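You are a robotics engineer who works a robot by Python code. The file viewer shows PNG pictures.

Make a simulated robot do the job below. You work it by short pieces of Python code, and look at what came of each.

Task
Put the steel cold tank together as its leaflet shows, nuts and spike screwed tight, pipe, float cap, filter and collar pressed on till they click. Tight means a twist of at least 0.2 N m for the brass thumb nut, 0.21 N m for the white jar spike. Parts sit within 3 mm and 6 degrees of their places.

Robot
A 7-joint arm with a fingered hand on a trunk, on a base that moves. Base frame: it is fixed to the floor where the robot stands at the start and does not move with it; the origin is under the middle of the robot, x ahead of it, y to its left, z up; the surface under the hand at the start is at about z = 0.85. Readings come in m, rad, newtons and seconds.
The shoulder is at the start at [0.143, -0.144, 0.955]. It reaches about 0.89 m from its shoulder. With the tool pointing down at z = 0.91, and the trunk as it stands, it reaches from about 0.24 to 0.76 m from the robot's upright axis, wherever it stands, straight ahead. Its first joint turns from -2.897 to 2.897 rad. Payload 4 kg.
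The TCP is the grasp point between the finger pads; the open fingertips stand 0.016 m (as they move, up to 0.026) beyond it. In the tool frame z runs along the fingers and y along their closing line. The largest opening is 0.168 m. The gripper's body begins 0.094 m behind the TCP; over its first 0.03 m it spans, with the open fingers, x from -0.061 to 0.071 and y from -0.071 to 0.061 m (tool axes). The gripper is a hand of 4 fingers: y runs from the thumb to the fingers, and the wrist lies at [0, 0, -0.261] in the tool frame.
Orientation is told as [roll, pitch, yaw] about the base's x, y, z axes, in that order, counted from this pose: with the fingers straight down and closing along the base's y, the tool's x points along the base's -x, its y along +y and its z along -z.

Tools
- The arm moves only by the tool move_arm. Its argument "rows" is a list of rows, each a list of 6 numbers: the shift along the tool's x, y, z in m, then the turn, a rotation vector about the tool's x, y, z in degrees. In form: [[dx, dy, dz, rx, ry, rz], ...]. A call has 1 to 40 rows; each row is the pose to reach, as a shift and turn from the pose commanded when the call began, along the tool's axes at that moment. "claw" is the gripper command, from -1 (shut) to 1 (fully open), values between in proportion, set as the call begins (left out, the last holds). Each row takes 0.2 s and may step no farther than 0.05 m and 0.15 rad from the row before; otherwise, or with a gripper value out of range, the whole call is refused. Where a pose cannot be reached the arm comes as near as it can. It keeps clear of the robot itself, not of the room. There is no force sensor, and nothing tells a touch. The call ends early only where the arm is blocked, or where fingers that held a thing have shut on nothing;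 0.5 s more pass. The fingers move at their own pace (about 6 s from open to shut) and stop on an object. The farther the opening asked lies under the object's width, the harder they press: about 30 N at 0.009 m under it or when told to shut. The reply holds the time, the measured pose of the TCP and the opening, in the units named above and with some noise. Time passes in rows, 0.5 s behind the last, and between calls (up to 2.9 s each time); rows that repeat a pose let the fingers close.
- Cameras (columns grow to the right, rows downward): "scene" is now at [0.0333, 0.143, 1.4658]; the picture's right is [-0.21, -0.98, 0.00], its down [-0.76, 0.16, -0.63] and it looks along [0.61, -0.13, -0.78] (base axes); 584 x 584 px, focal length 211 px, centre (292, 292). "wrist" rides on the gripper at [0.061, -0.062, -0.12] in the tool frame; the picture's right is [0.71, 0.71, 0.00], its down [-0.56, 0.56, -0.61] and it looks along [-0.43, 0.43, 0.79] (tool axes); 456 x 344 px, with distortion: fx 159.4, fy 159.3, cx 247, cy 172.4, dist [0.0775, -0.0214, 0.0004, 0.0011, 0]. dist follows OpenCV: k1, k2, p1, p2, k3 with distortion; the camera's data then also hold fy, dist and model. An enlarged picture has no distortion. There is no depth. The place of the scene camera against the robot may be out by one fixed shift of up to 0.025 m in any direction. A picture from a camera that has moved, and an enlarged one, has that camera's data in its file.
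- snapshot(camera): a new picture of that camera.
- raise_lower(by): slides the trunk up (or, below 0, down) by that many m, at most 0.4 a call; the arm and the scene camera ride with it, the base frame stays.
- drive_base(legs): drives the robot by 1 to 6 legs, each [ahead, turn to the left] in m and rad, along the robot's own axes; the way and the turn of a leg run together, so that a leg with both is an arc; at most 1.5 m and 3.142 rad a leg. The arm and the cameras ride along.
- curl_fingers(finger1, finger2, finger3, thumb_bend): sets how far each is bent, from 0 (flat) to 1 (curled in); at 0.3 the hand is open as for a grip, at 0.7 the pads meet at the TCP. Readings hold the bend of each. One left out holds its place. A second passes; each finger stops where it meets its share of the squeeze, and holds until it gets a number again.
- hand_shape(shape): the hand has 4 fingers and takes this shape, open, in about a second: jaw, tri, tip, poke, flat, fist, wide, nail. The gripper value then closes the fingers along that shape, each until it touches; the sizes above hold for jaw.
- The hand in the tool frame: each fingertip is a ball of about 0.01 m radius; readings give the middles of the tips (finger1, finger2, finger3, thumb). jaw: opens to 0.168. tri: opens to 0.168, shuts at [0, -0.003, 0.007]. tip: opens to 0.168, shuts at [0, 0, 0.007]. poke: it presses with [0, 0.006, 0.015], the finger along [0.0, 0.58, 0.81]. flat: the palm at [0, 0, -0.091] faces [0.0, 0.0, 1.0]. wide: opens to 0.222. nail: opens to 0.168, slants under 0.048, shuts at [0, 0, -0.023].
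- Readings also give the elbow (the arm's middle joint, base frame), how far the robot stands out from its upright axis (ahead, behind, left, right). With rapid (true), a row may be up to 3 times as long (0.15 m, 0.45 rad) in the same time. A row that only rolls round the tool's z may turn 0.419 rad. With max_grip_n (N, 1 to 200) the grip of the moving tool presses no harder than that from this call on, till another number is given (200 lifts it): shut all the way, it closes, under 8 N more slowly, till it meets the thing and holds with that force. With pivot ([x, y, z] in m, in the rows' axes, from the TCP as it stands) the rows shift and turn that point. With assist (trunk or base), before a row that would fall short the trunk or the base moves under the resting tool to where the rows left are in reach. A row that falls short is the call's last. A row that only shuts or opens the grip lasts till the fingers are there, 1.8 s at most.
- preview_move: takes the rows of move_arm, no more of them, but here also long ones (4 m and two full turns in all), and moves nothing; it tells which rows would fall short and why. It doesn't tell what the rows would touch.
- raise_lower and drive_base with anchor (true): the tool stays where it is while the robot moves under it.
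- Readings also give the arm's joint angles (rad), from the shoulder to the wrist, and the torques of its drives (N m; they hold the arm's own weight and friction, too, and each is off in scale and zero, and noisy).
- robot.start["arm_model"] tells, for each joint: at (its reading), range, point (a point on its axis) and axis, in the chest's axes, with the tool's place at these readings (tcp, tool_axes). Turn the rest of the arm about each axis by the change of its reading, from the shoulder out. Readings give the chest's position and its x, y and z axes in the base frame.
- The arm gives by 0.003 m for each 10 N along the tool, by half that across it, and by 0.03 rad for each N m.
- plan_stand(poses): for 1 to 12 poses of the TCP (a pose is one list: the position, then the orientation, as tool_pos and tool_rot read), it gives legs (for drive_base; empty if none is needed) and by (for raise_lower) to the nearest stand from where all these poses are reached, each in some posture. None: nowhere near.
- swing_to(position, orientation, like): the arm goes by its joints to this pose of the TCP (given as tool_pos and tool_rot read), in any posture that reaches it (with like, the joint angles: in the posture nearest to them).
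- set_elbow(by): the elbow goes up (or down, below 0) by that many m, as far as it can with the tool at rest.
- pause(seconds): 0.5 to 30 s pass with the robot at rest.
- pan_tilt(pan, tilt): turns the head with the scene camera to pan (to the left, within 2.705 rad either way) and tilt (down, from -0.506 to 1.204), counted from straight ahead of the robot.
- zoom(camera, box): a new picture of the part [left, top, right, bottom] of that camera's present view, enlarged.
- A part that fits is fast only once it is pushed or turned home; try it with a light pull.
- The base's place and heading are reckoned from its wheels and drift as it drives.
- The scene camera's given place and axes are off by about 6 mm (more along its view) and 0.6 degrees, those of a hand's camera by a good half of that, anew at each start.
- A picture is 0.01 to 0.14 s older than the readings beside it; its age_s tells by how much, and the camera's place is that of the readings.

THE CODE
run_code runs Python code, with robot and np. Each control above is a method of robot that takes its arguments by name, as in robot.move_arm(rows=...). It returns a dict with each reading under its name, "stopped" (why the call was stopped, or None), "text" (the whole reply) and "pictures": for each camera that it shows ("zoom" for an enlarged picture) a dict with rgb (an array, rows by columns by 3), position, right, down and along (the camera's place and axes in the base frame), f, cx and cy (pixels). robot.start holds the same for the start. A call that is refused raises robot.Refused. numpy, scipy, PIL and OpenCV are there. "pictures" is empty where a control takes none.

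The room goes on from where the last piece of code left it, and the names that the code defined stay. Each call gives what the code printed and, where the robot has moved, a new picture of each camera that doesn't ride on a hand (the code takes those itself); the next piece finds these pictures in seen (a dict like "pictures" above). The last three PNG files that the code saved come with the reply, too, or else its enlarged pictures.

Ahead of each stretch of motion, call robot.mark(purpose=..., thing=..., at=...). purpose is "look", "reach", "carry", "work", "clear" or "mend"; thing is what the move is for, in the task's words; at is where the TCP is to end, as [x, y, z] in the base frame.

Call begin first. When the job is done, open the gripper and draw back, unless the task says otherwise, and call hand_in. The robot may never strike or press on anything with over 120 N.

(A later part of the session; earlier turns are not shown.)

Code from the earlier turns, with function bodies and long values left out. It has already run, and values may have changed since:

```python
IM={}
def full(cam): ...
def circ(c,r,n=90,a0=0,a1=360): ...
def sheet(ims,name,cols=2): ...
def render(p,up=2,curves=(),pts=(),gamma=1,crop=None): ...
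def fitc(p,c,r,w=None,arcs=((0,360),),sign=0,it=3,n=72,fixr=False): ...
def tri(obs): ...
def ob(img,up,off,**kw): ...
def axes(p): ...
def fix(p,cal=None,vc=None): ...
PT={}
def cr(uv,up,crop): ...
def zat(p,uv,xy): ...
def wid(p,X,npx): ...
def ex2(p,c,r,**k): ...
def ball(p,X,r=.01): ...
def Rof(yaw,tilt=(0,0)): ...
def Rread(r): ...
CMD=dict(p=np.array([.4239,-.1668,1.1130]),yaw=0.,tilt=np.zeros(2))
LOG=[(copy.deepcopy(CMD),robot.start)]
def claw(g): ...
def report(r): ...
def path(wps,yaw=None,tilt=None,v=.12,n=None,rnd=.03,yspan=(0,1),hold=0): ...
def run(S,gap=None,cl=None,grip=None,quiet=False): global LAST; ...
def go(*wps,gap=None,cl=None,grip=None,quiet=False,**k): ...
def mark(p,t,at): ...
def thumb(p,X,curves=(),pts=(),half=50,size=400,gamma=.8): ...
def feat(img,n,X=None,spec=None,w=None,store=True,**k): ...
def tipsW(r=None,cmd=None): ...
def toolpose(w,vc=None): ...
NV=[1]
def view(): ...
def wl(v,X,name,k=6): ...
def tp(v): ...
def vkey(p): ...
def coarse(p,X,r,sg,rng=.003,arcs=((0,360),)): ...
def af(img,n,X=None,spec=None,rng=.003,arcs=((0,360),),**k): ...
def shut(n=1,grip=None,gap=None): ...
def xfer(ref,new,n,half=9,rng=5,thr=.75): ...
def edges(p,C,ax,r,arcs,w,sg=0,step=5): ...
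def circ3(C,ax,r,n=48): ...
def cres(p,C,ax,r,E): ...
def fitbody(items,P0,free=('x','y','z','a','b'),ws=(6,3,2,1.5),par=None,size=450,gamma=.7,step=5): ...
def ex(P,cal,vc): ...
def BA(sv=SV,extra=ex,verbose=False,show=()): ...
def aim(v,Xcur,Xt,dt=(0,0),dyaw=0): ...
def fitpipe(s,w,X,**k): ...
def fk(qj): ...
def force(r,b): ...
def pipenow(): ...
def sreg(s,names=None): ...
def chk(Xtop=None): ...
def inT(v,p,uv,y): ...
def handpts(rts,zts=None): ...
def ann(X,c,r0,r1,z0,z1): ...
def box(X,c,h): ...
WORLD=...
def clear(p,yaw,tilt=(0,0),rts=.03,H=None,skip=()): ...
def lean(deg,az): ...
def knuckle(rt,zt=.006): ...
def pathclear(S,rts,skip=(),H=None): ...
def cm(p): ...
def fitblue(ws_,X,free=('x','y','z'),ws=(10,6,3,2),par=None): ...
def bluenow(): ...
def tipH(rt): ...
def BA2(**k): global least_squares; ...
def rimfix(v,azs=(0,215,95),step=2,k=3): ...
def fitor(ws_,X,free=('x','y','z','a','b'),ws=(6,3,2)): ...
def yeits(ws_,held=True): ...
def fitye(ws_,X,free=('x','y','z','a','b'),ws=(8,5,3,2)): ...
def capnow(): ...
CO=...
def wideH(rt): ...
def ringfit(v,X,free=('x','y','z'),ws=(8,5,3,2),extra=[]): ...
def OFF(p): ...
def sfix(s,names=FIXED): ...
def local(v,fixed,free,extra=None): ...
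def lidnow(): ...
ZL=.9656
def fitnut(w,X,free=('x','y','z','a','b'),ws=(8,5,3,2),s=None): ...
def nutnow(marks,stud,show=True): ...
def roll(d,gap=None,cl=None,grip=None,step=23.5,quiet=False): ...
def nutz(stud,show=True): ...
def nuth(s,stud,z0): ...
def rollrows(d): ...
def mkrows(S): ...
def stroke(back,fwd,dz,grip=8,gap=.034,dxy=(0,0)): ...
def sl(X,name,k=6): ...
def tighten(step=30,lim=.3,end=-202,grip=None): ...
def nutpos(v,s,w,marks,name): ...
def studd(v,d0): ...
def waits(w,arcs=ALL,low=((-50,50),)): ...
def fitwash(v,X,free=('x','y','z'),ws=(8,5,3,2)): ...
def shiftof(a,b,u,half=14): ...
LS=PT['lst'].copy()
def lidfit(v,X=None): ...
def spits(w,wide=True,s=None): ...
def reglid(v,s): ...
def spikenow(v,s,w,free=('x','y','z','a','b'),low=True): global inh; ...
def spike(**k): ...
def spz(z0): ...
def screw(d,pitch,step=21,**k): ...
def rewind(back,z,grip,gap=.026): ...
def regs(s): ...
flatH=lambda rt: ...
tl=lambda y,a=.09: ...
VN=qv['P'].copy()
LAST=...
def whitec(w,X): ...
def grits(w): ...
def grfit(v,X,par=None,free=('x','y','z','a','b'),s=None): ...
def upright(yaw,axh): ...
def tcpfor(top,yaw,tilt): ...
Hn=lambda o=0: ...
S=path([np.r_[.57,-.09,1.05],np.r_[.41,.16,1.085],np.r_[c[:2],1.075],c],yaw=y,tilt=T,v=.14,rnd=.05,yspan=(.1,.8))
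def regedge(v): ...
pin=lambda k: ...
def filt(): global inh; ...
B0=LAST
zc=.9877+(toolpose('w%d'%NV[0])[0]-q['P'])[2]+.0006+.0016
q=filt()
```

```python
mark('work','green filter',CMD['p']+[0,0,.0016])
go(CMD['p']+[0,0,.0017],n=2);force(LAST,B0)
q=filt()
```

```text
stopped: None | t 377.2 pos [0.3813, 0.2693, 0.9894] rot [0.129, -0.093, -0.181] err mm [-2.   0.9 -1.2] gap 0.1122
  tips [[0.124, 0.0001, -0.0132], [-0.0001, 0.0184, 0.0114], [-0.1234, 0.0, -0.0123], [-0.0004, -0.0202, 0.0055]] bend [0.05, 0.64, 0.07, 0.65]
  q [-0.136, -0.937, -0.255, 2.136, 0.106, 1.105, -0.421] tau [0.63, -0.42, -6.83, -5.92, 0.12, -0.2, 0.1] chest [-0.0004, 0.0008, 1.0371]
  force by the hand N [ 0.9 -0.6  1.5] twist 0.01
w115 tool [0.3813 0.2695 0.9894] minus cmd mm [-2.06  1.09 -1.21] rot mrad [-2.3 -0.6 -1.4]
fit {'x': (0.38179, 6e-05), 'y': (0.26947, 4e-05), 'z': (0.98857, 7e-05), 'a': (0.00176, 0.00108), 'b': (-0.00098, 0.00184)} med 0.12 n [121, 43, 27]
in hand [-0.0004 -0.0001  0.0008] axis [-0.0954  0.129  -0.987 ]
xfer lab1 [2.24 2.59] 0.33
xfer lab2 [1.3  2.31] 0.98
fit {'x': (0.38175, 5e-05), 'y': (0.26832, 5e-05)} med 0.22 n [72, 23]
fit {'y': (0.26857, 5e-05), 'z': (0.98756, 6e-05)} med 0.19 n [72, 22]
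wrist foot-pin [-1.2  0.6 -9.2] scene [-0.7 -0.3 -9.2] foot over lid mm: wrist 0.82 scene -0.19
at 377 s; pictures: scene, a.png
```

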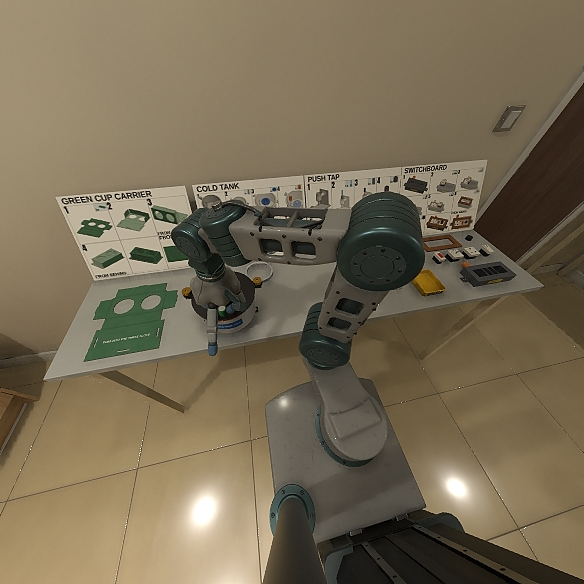

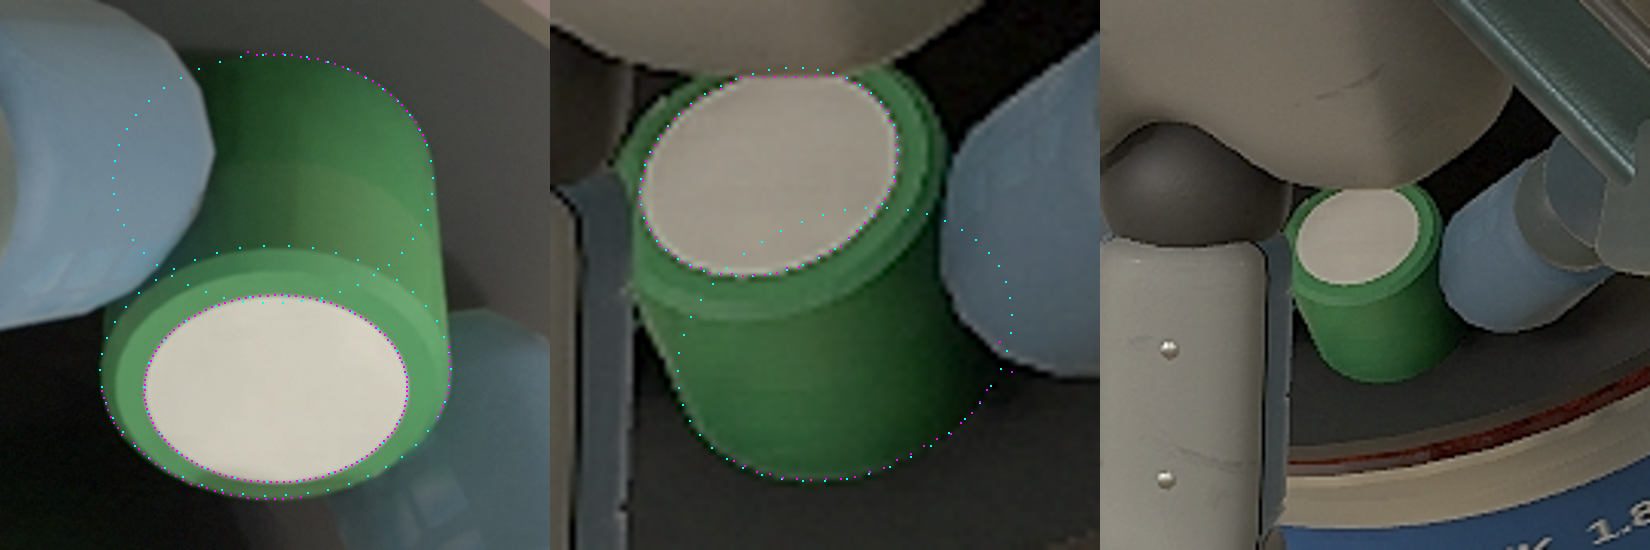

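```python
mark('clear','green filter',[.43,.235,1.075])
go(CMD['p']+[0,0,-.004],n=1,quiet=True)
r=robot.curl_fingers(finger2=.6,thumb_bend=.61);LAST=r;print(r['fingertips'],r['tool_pos']);force(LAST,B0)
assert r['fingertips'][1][1]>.024 and r['fingertips'][3][1]<-.024
q=filt()
WORLD['filter']=lambda X:ann(X,VN[:2],0,.012,ZL,.988)
S=path([CMD['p']+[0,-.003,.08],[.43,.235,1.08]],yaw=5,tilt=(0,0),v=.11,rnd=.035,yspan=(.35,1));print(len(S),pathclear(S,0,H=Hn(.01)),[clear(s[:3],s[3],s[4:6],H=Hn(.01))[0] for s in S],clear(S[-1,:3],5,H=handpts([.04]*4,[.016]*4)))
assert pathclear(S,0,H=Hn(.01))[0][1]==0
run(S)
CC=PT['collar'].copy();mark('reach','grey collar',np.r_[CC[:2],.866])
r=robot.hand_shape(shape='jaw');print(r['fingertips'],r['stopped']);print(CO,[k for k in IM if 'collar' in k or 'ring' in k or 'leaf' in k])
```

```text
[[0.124, 0.0001, -0.0132], [0.0001, 0.0294, 0.0108], [-0.1234, 0.0, -0.0123], [0.0006, -0.0236, 0.0076]] [0.3821, 0.268, 0.988]
  force by the hand N [ 0.6  2.3 -6.2] twist 0.02
Traceback (most recent call last):
  File "code157", line 4, in <module>
    assert r['fingertips'][1][1]>.024 and r['fingertips'][3][1]<-.024
           ^^^^^^^^^^^^^^^^^^^^^^^^^^^^^^^^^^^^^^^^^^^^^^^^^^^^^^^^^^
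AssertionError
at 379 s; pictures: scene
```

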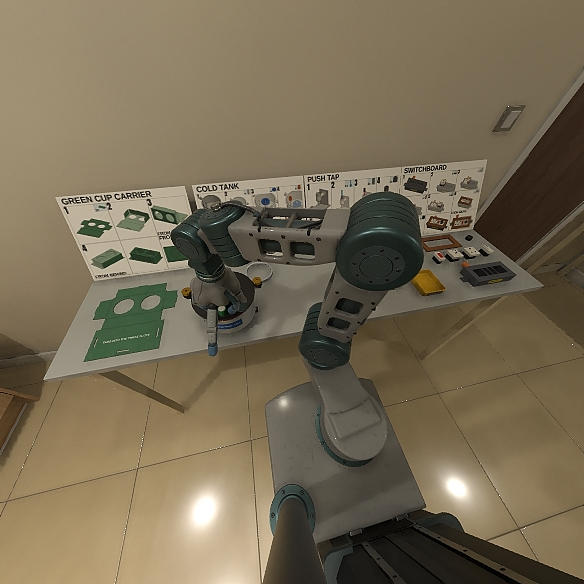

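```python
q=filt()
for rng,b in (((3,11),3),((29,40),29)):
    for l in LOG[rng[0]:rng[1]]:
        print(l[1]['time'],round(l[0]['p'][2],4),l[1]['tool_pos'][2],l[1]['finger_gap'],end=' ');force(l[1],LOG[b+1][1])
    print()
```

```text
w116 tool [0.3823 0.2685 0.9886] minus cmd mm [-1.05  0.1   2.  ] rot mrad [-8.  -0.1 -3.8]
fit {'x': (0.3831, 5e-05), 'y': (0.26917, 4e-05), 'z': (0.98872, 7e-05), 'a': (-1e-05, 0.00106), 'b': (0.00105, 0.00171)} med 0.09 n [121, 44, 27]
in hand [-0.0007  0.0008  0.    ] axis [-0.0939  0.1251 -0.9877]
xfer lab1 [1.93 3.14] 0.26
xfer lab2 [0.13 2.94] 0.99
fit {'x': (0.38174, 4e-05), 'y': (0.26837, 4e-05)} med 0.12 n [62, 22]
fit {'y': (0.26861, 5e-05), 'z': (0.98775, 6e-05)} med 0.11 n [62, 22]
wrist foot-pin [ 0.1  0.3 -9. ] scene [-0.7 -0.3 -9. ] foot over lid mm: wrist 0.97 scene -0.0
9.4 0.8995 0.8988 0.0353   force by the hand N [ 0.   0.2 -0.5] twist 0.01
10.9 0.8995 0.8988 0.0163   force by the hand N [0. 0. 0.] twist 0.0
15.3 1.02 1.019 0.0169   force by the hand N [-0.   0.4 -3.9] twist 0.04
16.9 0.9629 0.9614 0.0169   force by the hand N [-0.2  0.2 -2. ] twist 0.03
18.8 0.9259 0.9253 0.0169   force by the hand N [ 0.   0.1 -2.2] twist 0.02
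20.8 0.9119 0.917 0.0169   force by the hand N [  0.5   1.3 -16.6] twist -0.01
22.1 0.9206 0.918 0.0166   force by the hand N [0.3 0.3 5.1] twist -0.01
23.7 0.9191 0.919 0.0306   force by the hand N [ 0.1  0.1 -2.9] twist -0.02

80.0 0.9749 0.9755 0.0119   force by the hand N [-0.5  0.1  1.2] twist 0.04
81.6 0.9542 0.9525 0.0119   force by the hand N [0. 0. 0.] twist 0.0
83.3 0.9452 0.9466 0.0136   force by the hand N [-0.4  0.9 -6.9] twist 0.05
84.3 0.9505 0.9486 0.0127   force by the hand N [-0.4 -0.3  2.1] twist -0.01
85.4 0.9525 0.953 0.0126   force by the hand N [-0.5  0.5  1.4] twist 0.02
86.8 0.9685 0.9678 0.0111   force by the hand N [-0.1 -0.4  0.5] twist 0.02
88.3 0.954 0.9528 0.0112   force by the hand N [ 0.1 -0.2  0.4] twist -0.02
90.0 0.942 0.9466 0.0138   force by the hand N [  1.2   2.5 -11.1] twist 0.06
91.3 0.9497 0.9477 0.012   force by the hand N [ 0.9  1.5 -0.3] twist 0.01
92.2 0.9507 0.9498 0.012   force by the hand N [ 0.4 -0.1  2.9] twist -0.01
93.6 0.9492 0.9489 0.0264   force by the hand N [-0.3 -0.1  1. ] twist 0.01
at 379 s; pictures: a.png
```

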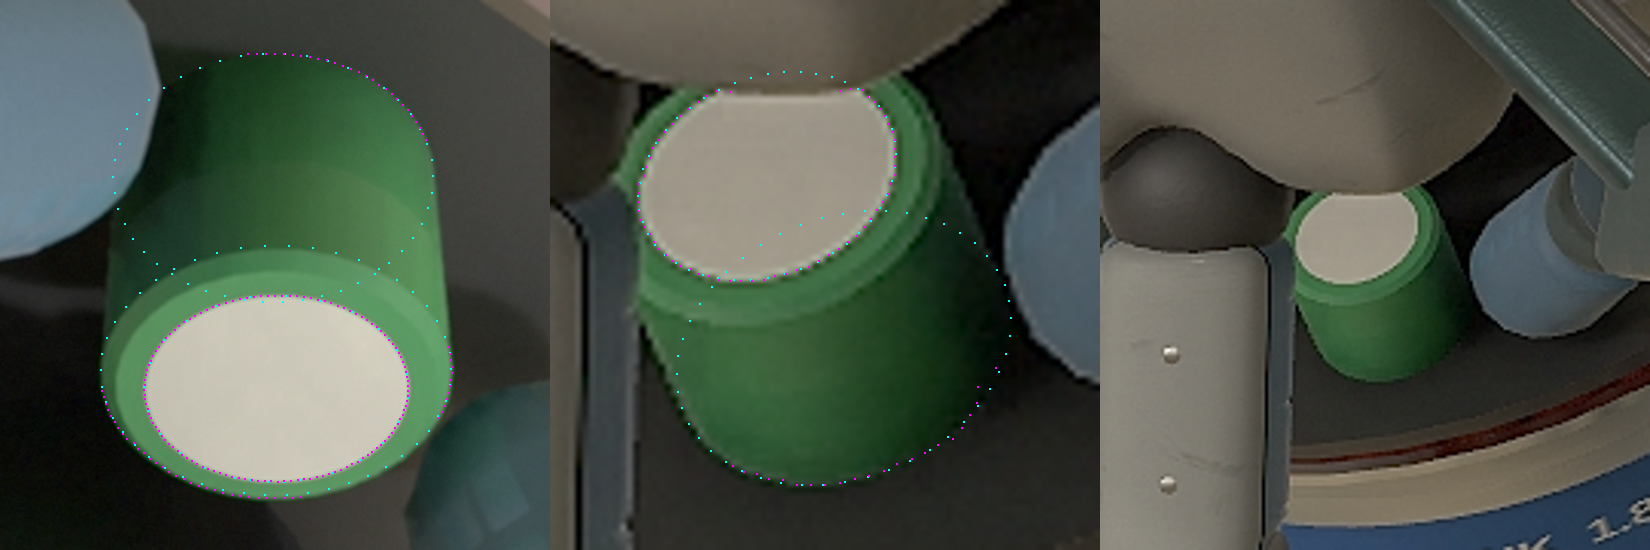

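```python
WORLD['filter']=lambda X:ann(X,VN[:2],0,.012,ZL,.988)
S=path([CMD['p']+[0,-.004,.083],[.43,.235,1.08]],yaw=5,tilt=(0,0),v=.11,rnd=.035,yspan=(.35,1));cl_=[clear(s[:3],s[3],s[4:6],H=Hn(.01))[0] for s in S];print(len(S),cl_,clear(S[-1,:3],5,H=handpts([.094]*4,[.016]*4)))
assert min(cl_)>.003
mark('clear','green filter',S[-1,:3])
run(S)
CC=PT['collar'].copy();mark('reach','grey collar',np.r_[CC[:2],.866])
r=robot.hand_shape(shape='jaw');print(r['fingertips'],r['stopped']);print(CO,[k for k in IM if 'collar' in k or 'ring' in k or 'leaf' in k])
s=sl([.74,.17,.89],'leaf');sheet([render(fix('s0_small'),4,gamma=.8,crop=(0,80,260,250)),render(fix(s),1.5,gamma=.8)],'a.png')
```

```text
6 [0.006, 0.0164, 0.0406, 0.0524, 0.044, 0.042] (0.0593, 'lid', 'd1')
stopped: None | t 380.7 pos [0.4287, 0.235, 1.0796] rot [0.001, -0.002, 0.082] err mm [-1.3  0.  -0.4] gap 0.1134
  tips [[0.124, 0.0001, -0.0132], [0.0005, 0.0296, 0.0069], [-0.1227, -0.0004, -0.0124], [0.0003, -0.025, 0.0082]] bend [0.05, 0.6, 0.07, 0.64]
  q [-0.073, -0.778, -0.077, 1.635, 0.068, 1.581, -0.873] tau [1.17, -0.56, -8.63, -5.66, -0.15, 0.14, 0.05] chest [-0.001, 0.0007, 1.0379]
[[0.0919, -0.0002, 0.0065], [0.0004, 0.0936, 0.0068], [-0.0913, 0.0007, 0.0073], [-0.0001, -0.0906, 0.0072]] None
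{'x': np.float64(0.6354146840265117), 'y': np.float64(0.15330348023253568), 'z': np.float64(0.8600971629334171), 'a': 0.0, 'b': 0.0, 'r': np.float64(0.05593047690783528), 'ri': np.float64(0.04168397852272365), 'h': np.float64(-0.012038193171049056), 'P': array([0.6354, 0.1533, 0.8601]), 'ax': array([0., 0., 1.])} ['s0_ring', 'w0_ring', 'w16_ring150', 'w16_ring215', 'w16_ring290', 's35_ring', 's37_ring', 'w37_ring25', 'w37_ring-25', 'w37_ring85', 'w37_ring-85', 'w37_ring180', 'w38_ring25', 'w38_ring-25', 'w38_ring85', 'w38_ring-85', 'w38_ring180', 'w39_ring25', 'w39_ring-25', 'w39_ring85', 'w39_ring-85', 'w39_ring180', 's39_ring', 'w40_ring25', 'w40_ring-25', 'w40_ring85', 'w40_ring-85', 'w40_ring180', 'w41_ring25', 'w41_ring-25', 'w41_ring85', 'w41_ring-85', 'w41_ring180', 'w42_ring25', 'w42_ring-25', 'w42_ring85', 'w42_ring-85', 'w42_ring180', 'w46_collar', 'w47_collar', 'w48_collar', 'w49_collar']
at 382 s; pictures: scene
```

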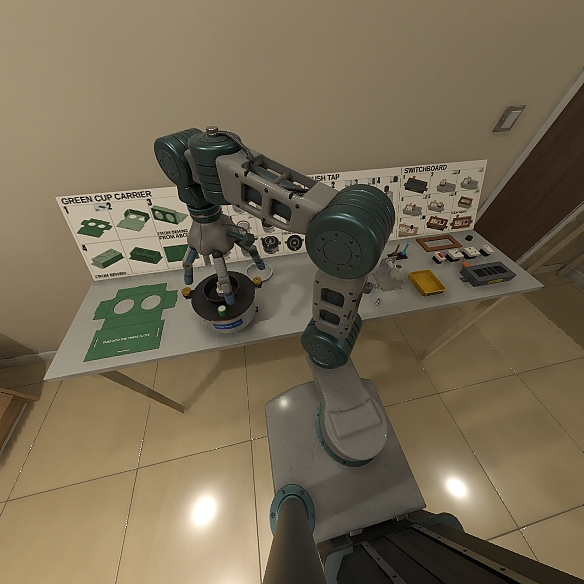

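```python
v=view();w=wl(v,CC,'collar',5);w2=wl(v,[.75,.085,.905],'leafF',6);w3=wl(v,[.75,.2,.905],'leaf10',6);s2=sl(CC,'collar')
sheet([render(fix(w),2,[circ(CC,.0559,40)],gamma=.8),render(fix(w2),2,gamma=.8),render(fix(w3),2,gamma=.8),render(fix(s),3,gamma=.8,crop=(290,150,584,400))],'a.png',2)
```

```text
at 382 s; pictures: a.png
```

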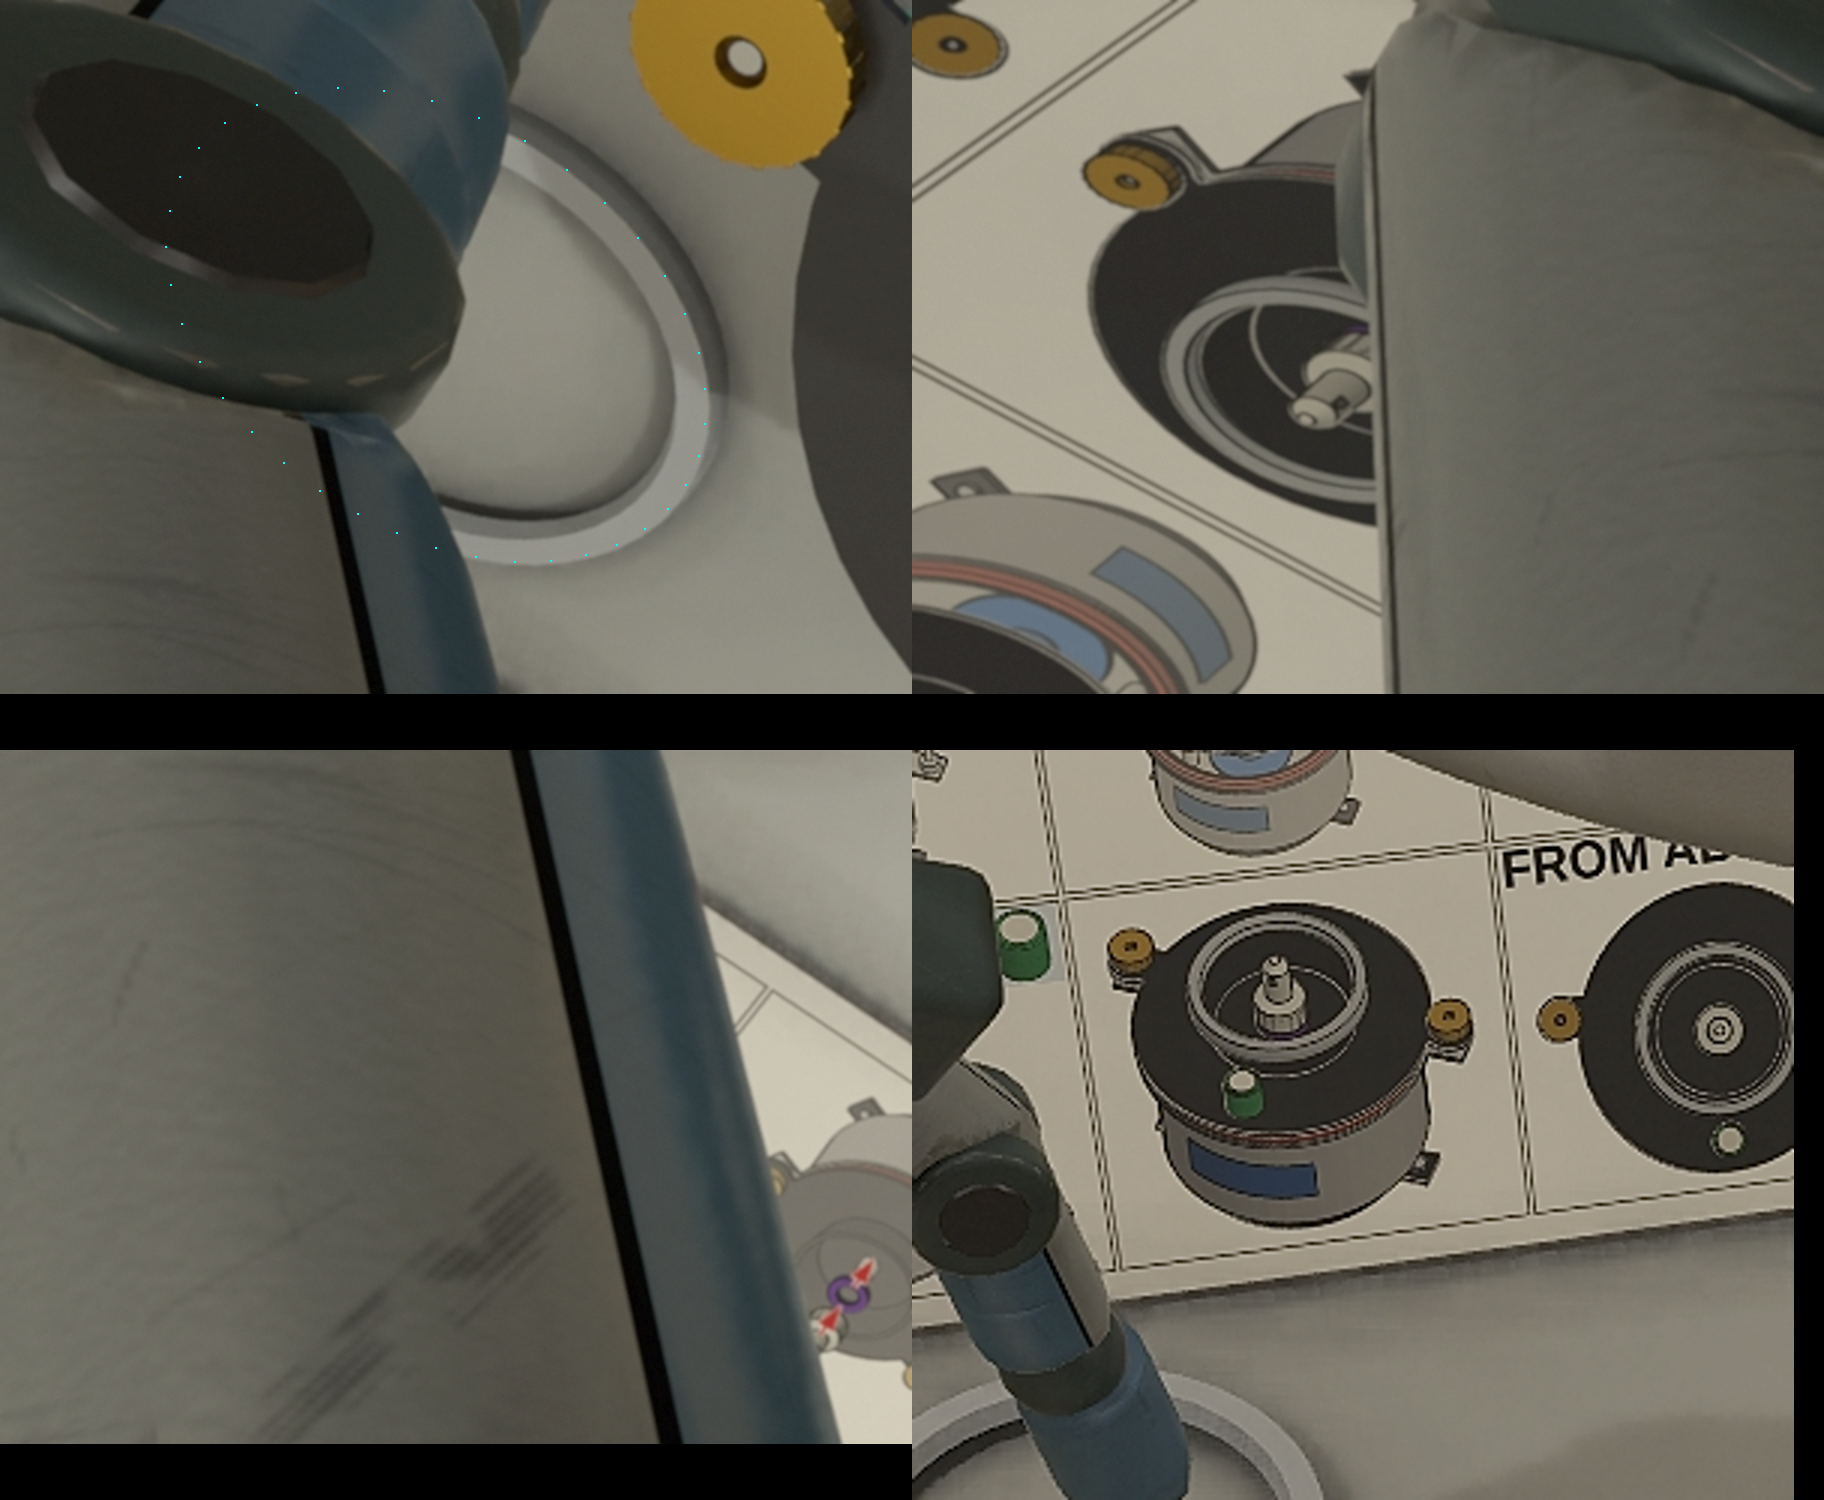

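```python
print([(y,clear(np.r_[CC[:2],.866],y,rts=.071),clear(np.r_[LS[:2],1.005],y,rts=.071)) for y in (35,45,55)])
S=path([cm(np.r_[CC[:2],1.05]),cm(np.r_[CC[:2],.895])],yaw=47,v=.13,rnd=.06,yspan=(0,.7));print(len(S),pathclear(S,.071),pathclear(S[:9],.094))
pv=robot.preview_move(rows=mkrows(S))['text'];print(pv);assert pv.startswith('every') and pathclear(S,.071)[0][0]>.015
mark('reach','grey collar',np.r_[CC[:2],.866])
run(S,gap=.124,grip=30);B0=LAST
CP=dict(r=.0559,ri=.0495,h=-.0115)
def colfit(v,X,free=('x','y','z'),ws=(8,5,3,2),par=None,s=None):
    az0=225+CMD['yaw'];at=lambda a,r:X+r*np.array([np.cos(np.radians(a+az0)),np.sin(np.radians(a+az0)),0]);t,R=toolpose(v)
    n=wl(v,at(0,.055),'c0',4);f=wl(v,at(180,.05),'c180',4);l=wl(v,at(100,.05),'c90',5);r_=wl(v,at(-100,.05),'c270',5)
    its=[(n,0,'r',((-22,22),),0),(n,'h','r',((-22,22),),0),(f,0,'r',((150,210),),0),(l,0,'r',((90,118),),0),(r_,0,'r',((242,270),),0)]
    if s:its+=[(s,0,'r',((-40,15),(130,190)),0)]
    q,im=fitbody(its,X,free=free,par={**CP,**(par or {})},ws=ws,step=1,size=300);print('in hand',R.T@(q['P']-t))
    cv=[circ3(q['P'],q['ax']/np.linalg.norm(q['ax']),q['r']),circ3(q['P']+q['ax']*q['h'],q['ax']/np.linalg.norm(q['ax']),q['r'])]
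    return q,[render(fix(k),1.35,cv,gamma=.8) for k in (n,f,l,r_)]+[render(fix(v),1.35)]
v=view();t,R=tp(v);q,im=colfit(v,CC);print(q['P']-t);sheet(im,'a.png',3)
```

```text
[(35, (0.013, 'leaflet', 'd2'), (0.007, 'lid', 'd2')), (45, (0.0199, 'leaflet', 'd2'), (0.0071, 'lid', 'd2')), (55, (0.013, 'leaflet', 'd3'), (0.0071, 'lid', 'd3'))]
14 ((0.0315, 'flange', 'k1'), 12) ((0.032, 'lid', 'd1'), 8)
every row is in reach
fingertips at the last pose, as now bent (base frame): [[0.572, 0.087, 0.889], [0.566, 0.217, 0.888], [0.696, 0.22, 0.888], [0.701, 0.092, 0.888]]
stopped: None | t 384.9 pos [0.6343, 0.1554, 0.8959] rot [0.0, -0.001, 0.817] err mm [-1.5  2.  -0.1] gap 0.1223
  tips [[0.071, -0.0003, 0.0067], [-0.0004, 0.0707, 0.0058], [-0.0712, 0.0004, 0.0071], [0.0, -0.0707, 0.0069]] bend [0.41, 0.41, 0.41, 0.41]
  q [-0.087, -0.239, 0.506, 1.517, -0.002, 1.117, -2.058] tau [0.88, -0.36, -17.07, -5.2, -0.09, -0.01, 0.08] chest [-0.0009, 0.0006, 1.038]
w118 tool [0.6345 0.1531 0.896 ] minus cmd mm [-1.27 -0.32  0.04] rot mrad [ 1.7 -2.3 -4.3]
fit {'x': (0.63601, 2e-05), 'y': (0.1533, 2e-05), 'z': (0.86013, 4e-05)} med 0.17 n [45, 10, 56, 29, 27]
in hand [-0.0011 -0.0009  0.0359]
[ 0.0015  0.0002 -0.0359]
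at 385 s; pictures: scene, a.png
```

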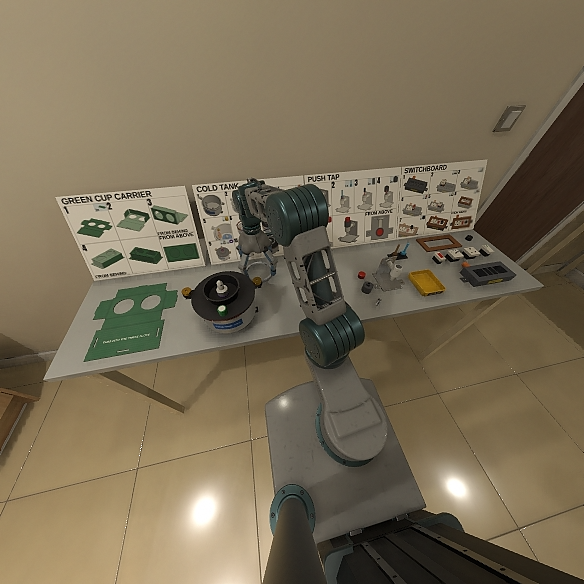

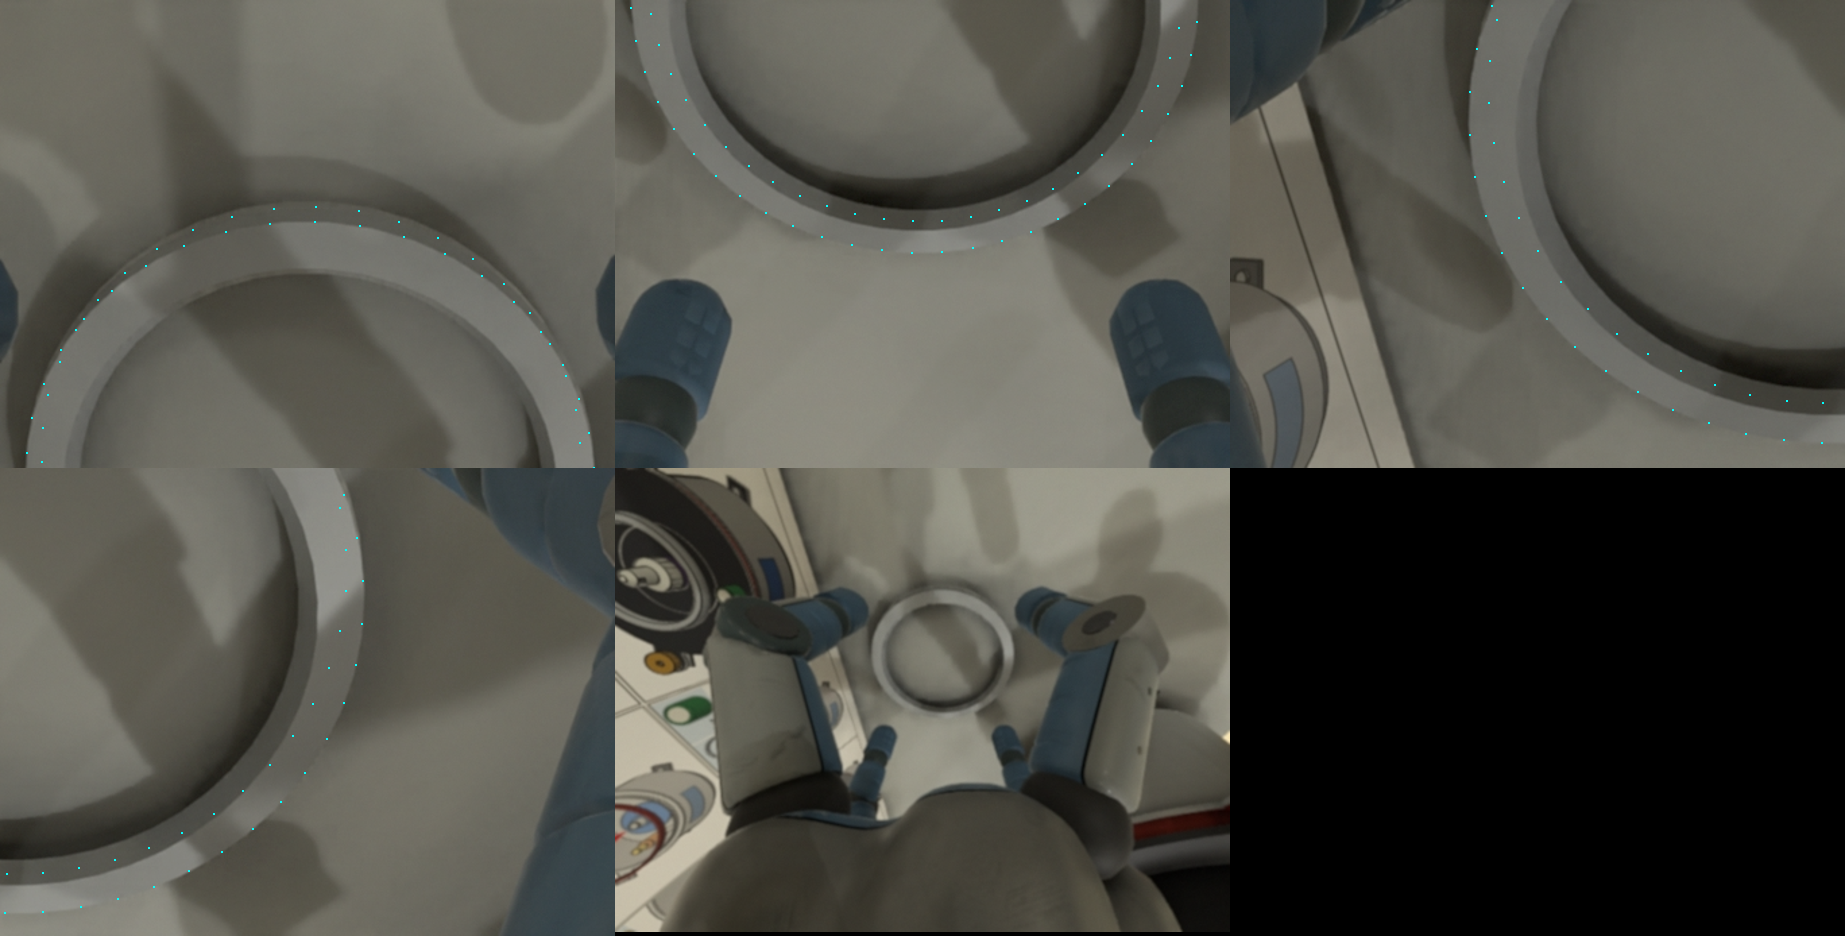

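```python
mark('reach','grey collar',np.r_[CC[:2],.866])
go(np.r_[CMD['p'][:2]+[.0013,-.0002],.8662],n=5);force(LAST,B0)
shut(grip=20);force(LAST,B0)
CP['rb']=.0575
def colfit(v,X,free=('x','y','z'),ws=(8,5,3,2),par=None,s=None):
    az0=225+CMD['yaw'];at=lambda a,r:X+r*np.array([np.cos(np.radians(a+az0)),np.sin(np.radians(a+az0)),0]);t,R=toolpose(v)
    n=wl(v,at(0,.055),'c0',4);f=wl(v,at(180,.05),'c180',4);l=wl(v,at(90,.05),'c90',5);r_=wl(v,at(-90,.05),'c270',5)
    its=[(n,0,'r',((-22,22),),0),(n,'h','rb',((-22,22),),0),(f,0,'r',((150,210),),0),(l,0,'r',((90,118),),0),(r_,0,'r',((242,270),),0)]
    if s:its+=[(s,0,'r',((-40,15),(130,190)),0)]
    q,im=fitbody(its,X,free=free,par={**CP,**(par or {})},ws=ws,step=1,size=300);print('in hand',R.T@(q['P']-t))
    cv=[circ3(q['P'],q['ax']/np.linalg.norm(q['ax']),q['r']),circ3(q['P']+q['ax']*q['h'],q['ax']/np.linalg.norm(q['ax']),q['rb'])]
    return q,[render(fix(k),1.35,cv,gamma=.8) for k in (n,f,l,r_)]+[render(fix(v),1.35)]
v=view();t,R=tp(v);q,im=colfit(v,np.r_[t[:2],CC[2]],free=('x','y','z','rb'));inh=R.T@(q['P']-t);sheet(im,'a.png',3)
```

```text
stopped: None | t 386.4 pos [0.635, 0.1542, 0.867] rot [0.0, -0.001, 0.817] err mm [-2.1  1.   0.8] gap 0.1224
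  tips [[0.0715, 0.0005, 0.0055], [-0.0004, 0.0707, 0.0058], [-0.0712, 0.0004, 0.0071], [0.0, -0.0707, 0.0069]] bend [0.41, 0.41, 0.41, 0.41]
  q [-0.084, -0.246, 0.552, 1.553, 0.0, 1.035, -2.058] tau [0.54, -0.49, -16.87, -4.77, -0.1, 0.05, 0.04] chest [-0.001, 0.0007, 1.038]
  force by the hand N [-0.3  0.1 -0.8] twist -0.04
stopped: None | t 387.8 pos [0.6352, 0.153, 0.8669] rot [0.002, -0.001, 0.816] err mm [-1.9 -0.2  0.7] gap 0.1041
  tips [[0.0628, -0.0001, 0.006], [0.0, 0.0621, 0.0058], [-0.0626, -0.0001, 0.0055], [0.0003, -0.0624, 0.0059]] bend [0.45, 0.45, 0.45, 0.45]
  q [-0.084, -0.244, 0.552, 1.552, -0.003, 1.038, -2.056] tau [0.84, -0.17, -15.63, -4.93, -0.21, 0.09, 0.07] chest [-0.001, 0.0006, 1.038]
  force by the hand N [-0.4  0.2 -2. ] twist -0.01
w119 tool [0.6355 0.1531 0.8664] minus cmd mm [-1.59 -0.1   0.24] rot mrad [ 2.8  0.1 -3.9]
fit {'x': (0.6367, 2e-05), 'y': (0.15325, 2e-05), 'z': (0.85976, 3e-05), 'rb': (0.05678, 3e-05)} med 0.19 n [45, 45, 58, 29, 27]
in hand [-0.0009 -0.0008  0.0067]
at 388 s; pictures: scene, a.png
```

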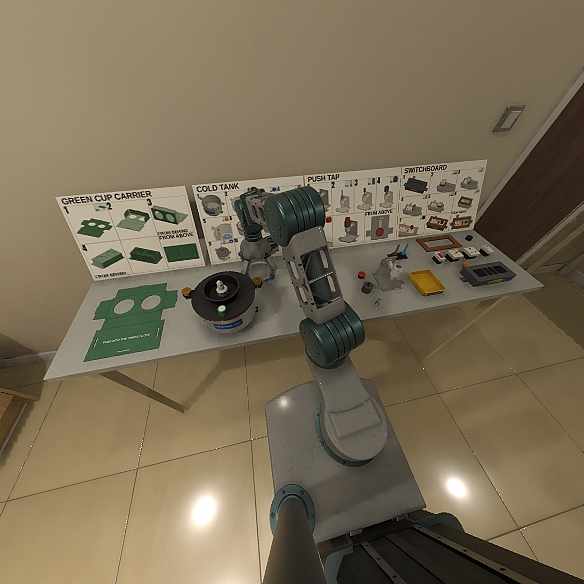

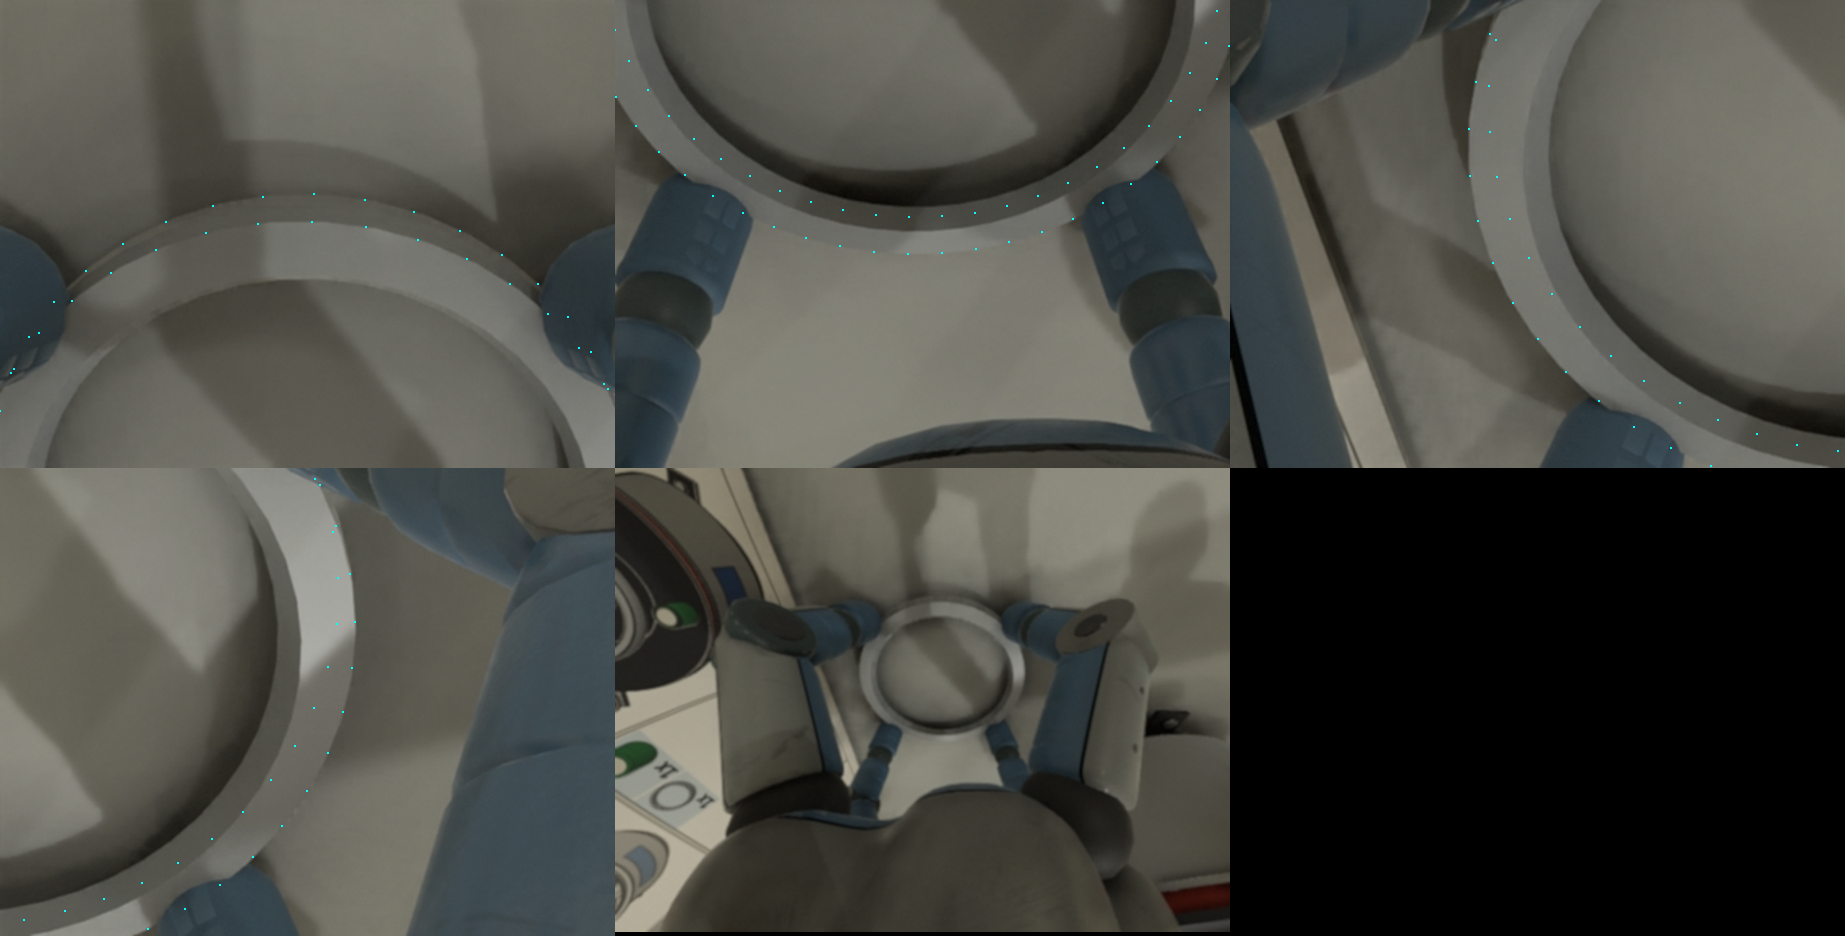

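```python
CP['rb']=.0568
mark('carry','grey collar',np.r_[LS[:2],1.007])
go(CMD['p']+[0,0,.035],n=4)
v=view();t,R=tp(v);q,im=colfit(v,t+R@inh,free=('x','y','z','a','b'));e=R.T@(q['P']-t);sheet(im,'a.png',3)
assert abs(e[2]-inh[2])<.0015 and np.hypot(q['a'],q['b'])<.03
inh=e;c=cm(np.r_[LS[:2],0]-R@inh)+[.0008,-.0002,0]
S=path([np.r_[CMD['p'][:2],1.07],np.r_[c[:2],1.07],np.r_[c[:2],1.024]],v=.13,rnd=.035);print(len(S),pathclear(S,.0625),[round(min(WORLD[n](np.r_[circ(s[:3]-[0,0,.019],.057,60),circ(s[:3]-[0,0,.019],.045,60)]).min() for n in WORLD),3) for s in S])
pv=robot.preview_move(rows=mkrows(S))['text'];print(pv);assert pv.startswith('every')
run(S);B0=LAST
v=view();t,R=tp(v);s=sl([.45,.27,.99],'tank');sfix(s,['lab1','lab2']);q,im=colfit(v,t+R@inh,free=('x','y','z','a','b'))
sheet(im+[render(fix(s),1.05,gamma=.7)],'a.png',3)
```

```text
stopped: None | t 389.0 pos [0.6341, 0.1531, 0.9004] rot [0.0, -0.001, 0.817] err mm [-3.  -0.1 -0.8] gap 0.1041
  tips [[0.0628, -0.0001, 0.006], [0.0, 0.0621, 0.0058], [-0.0626, -0.0001, 0.0055], [0.0003, -0.0624, 0.0059]] bend [0.45, 0.45, 0.45, 0.45]
  q [-0.086, -0.243, 0.501, 1.506, -0.002, 1.133, -2.058] tau [1.14, -0.26, -16.82, -5.73, -0.24, 0.12, 0.07] chest [-0.0009, 0.0006, 1.038]
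w120 tool [0.6345 0.1543 0.8999] minus cmd mm [-2.66  1.1  -1.3 ] rot mrad [ 1.2 -0.9 -2.8]
fit {'x': (0.63562, 5e-05), 'y': (0.15436, 2e-05), 'z': (0.89306, 4e-05), 'a': (-0.00082, 0.00147), 'b': (0.00455, 0.00074)} med 0.16 n [33, 33, 60, 27, 29]
in hand [-0.0008 -0.0008  0.0068]
16 ((0.0127, 'lid', 'd2'), 15) [np.float64(0.039), np.float64(0.046), np.float64(0.056), np.float64(0.063), np.float64(0.065), np.float64(0.08), np.float64(0.094), np.float64(0.079), np.float64(0.059), np.float64(0.043), np.float64(0.03), np.float64(0.03), np.float64(0.036), np.float64(0.033), np.float64(0.018), np.float64(0.009)]
every row is in reach
fingertips at the last pose, as now bent (base frame): [[0.412, 0.224, 1.018], [0.409, 0.312, 1.017], [0.496, 0.315, 1.017], [0.499, 0.227, 1.018]]
stopped: None | t 392.7 pos [0.4544, 0.2688, 1.0237] rot [0.0, -0.001, 0.817] err mm [-1.2  0.2 -0.3] gap 0.1041
  tips [[0.0628, -0.0001, 0.006], [0.0, 0.0621, 0.0058], [-0.0626, -0.0001, 0.0055], [0.0003, -0.0624, 0.0059]] bend [0.45, 0.45, 0.45, 0.45]
  q [-0.344, -0.386, -0.021, 1.773, -0.002, 1.388, -1.655] tau [1.11, -0.33, -9.98, -5.51, -0.24, 0.01, 0.09] chest [-0.0009, 0.0006, 1.0376]
w121 tool [0.4531 0.2689 1.0228] minus cmd mm [-2.47  0.27 -1.17] rot mrad [ 2.6  1.8 -2.3]
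xfer lab1 [1.37 2.4 ] 1.0
xfer lab2 [0.86 2.42] 0.98
fit {'x': (0.45423, 5e-05), 'y': (0.26888, 2e-05), 'z': (1.01607, 4e-05), 'a': (0.00118, 0.00148), 'b': (0.00232, 0.00077)} med 0.21 n [44, 45, 59, 28, 29]
in hand [-0.0008 -0.0009  0.0068]
at 393 s; pictures: scene, a.png
```

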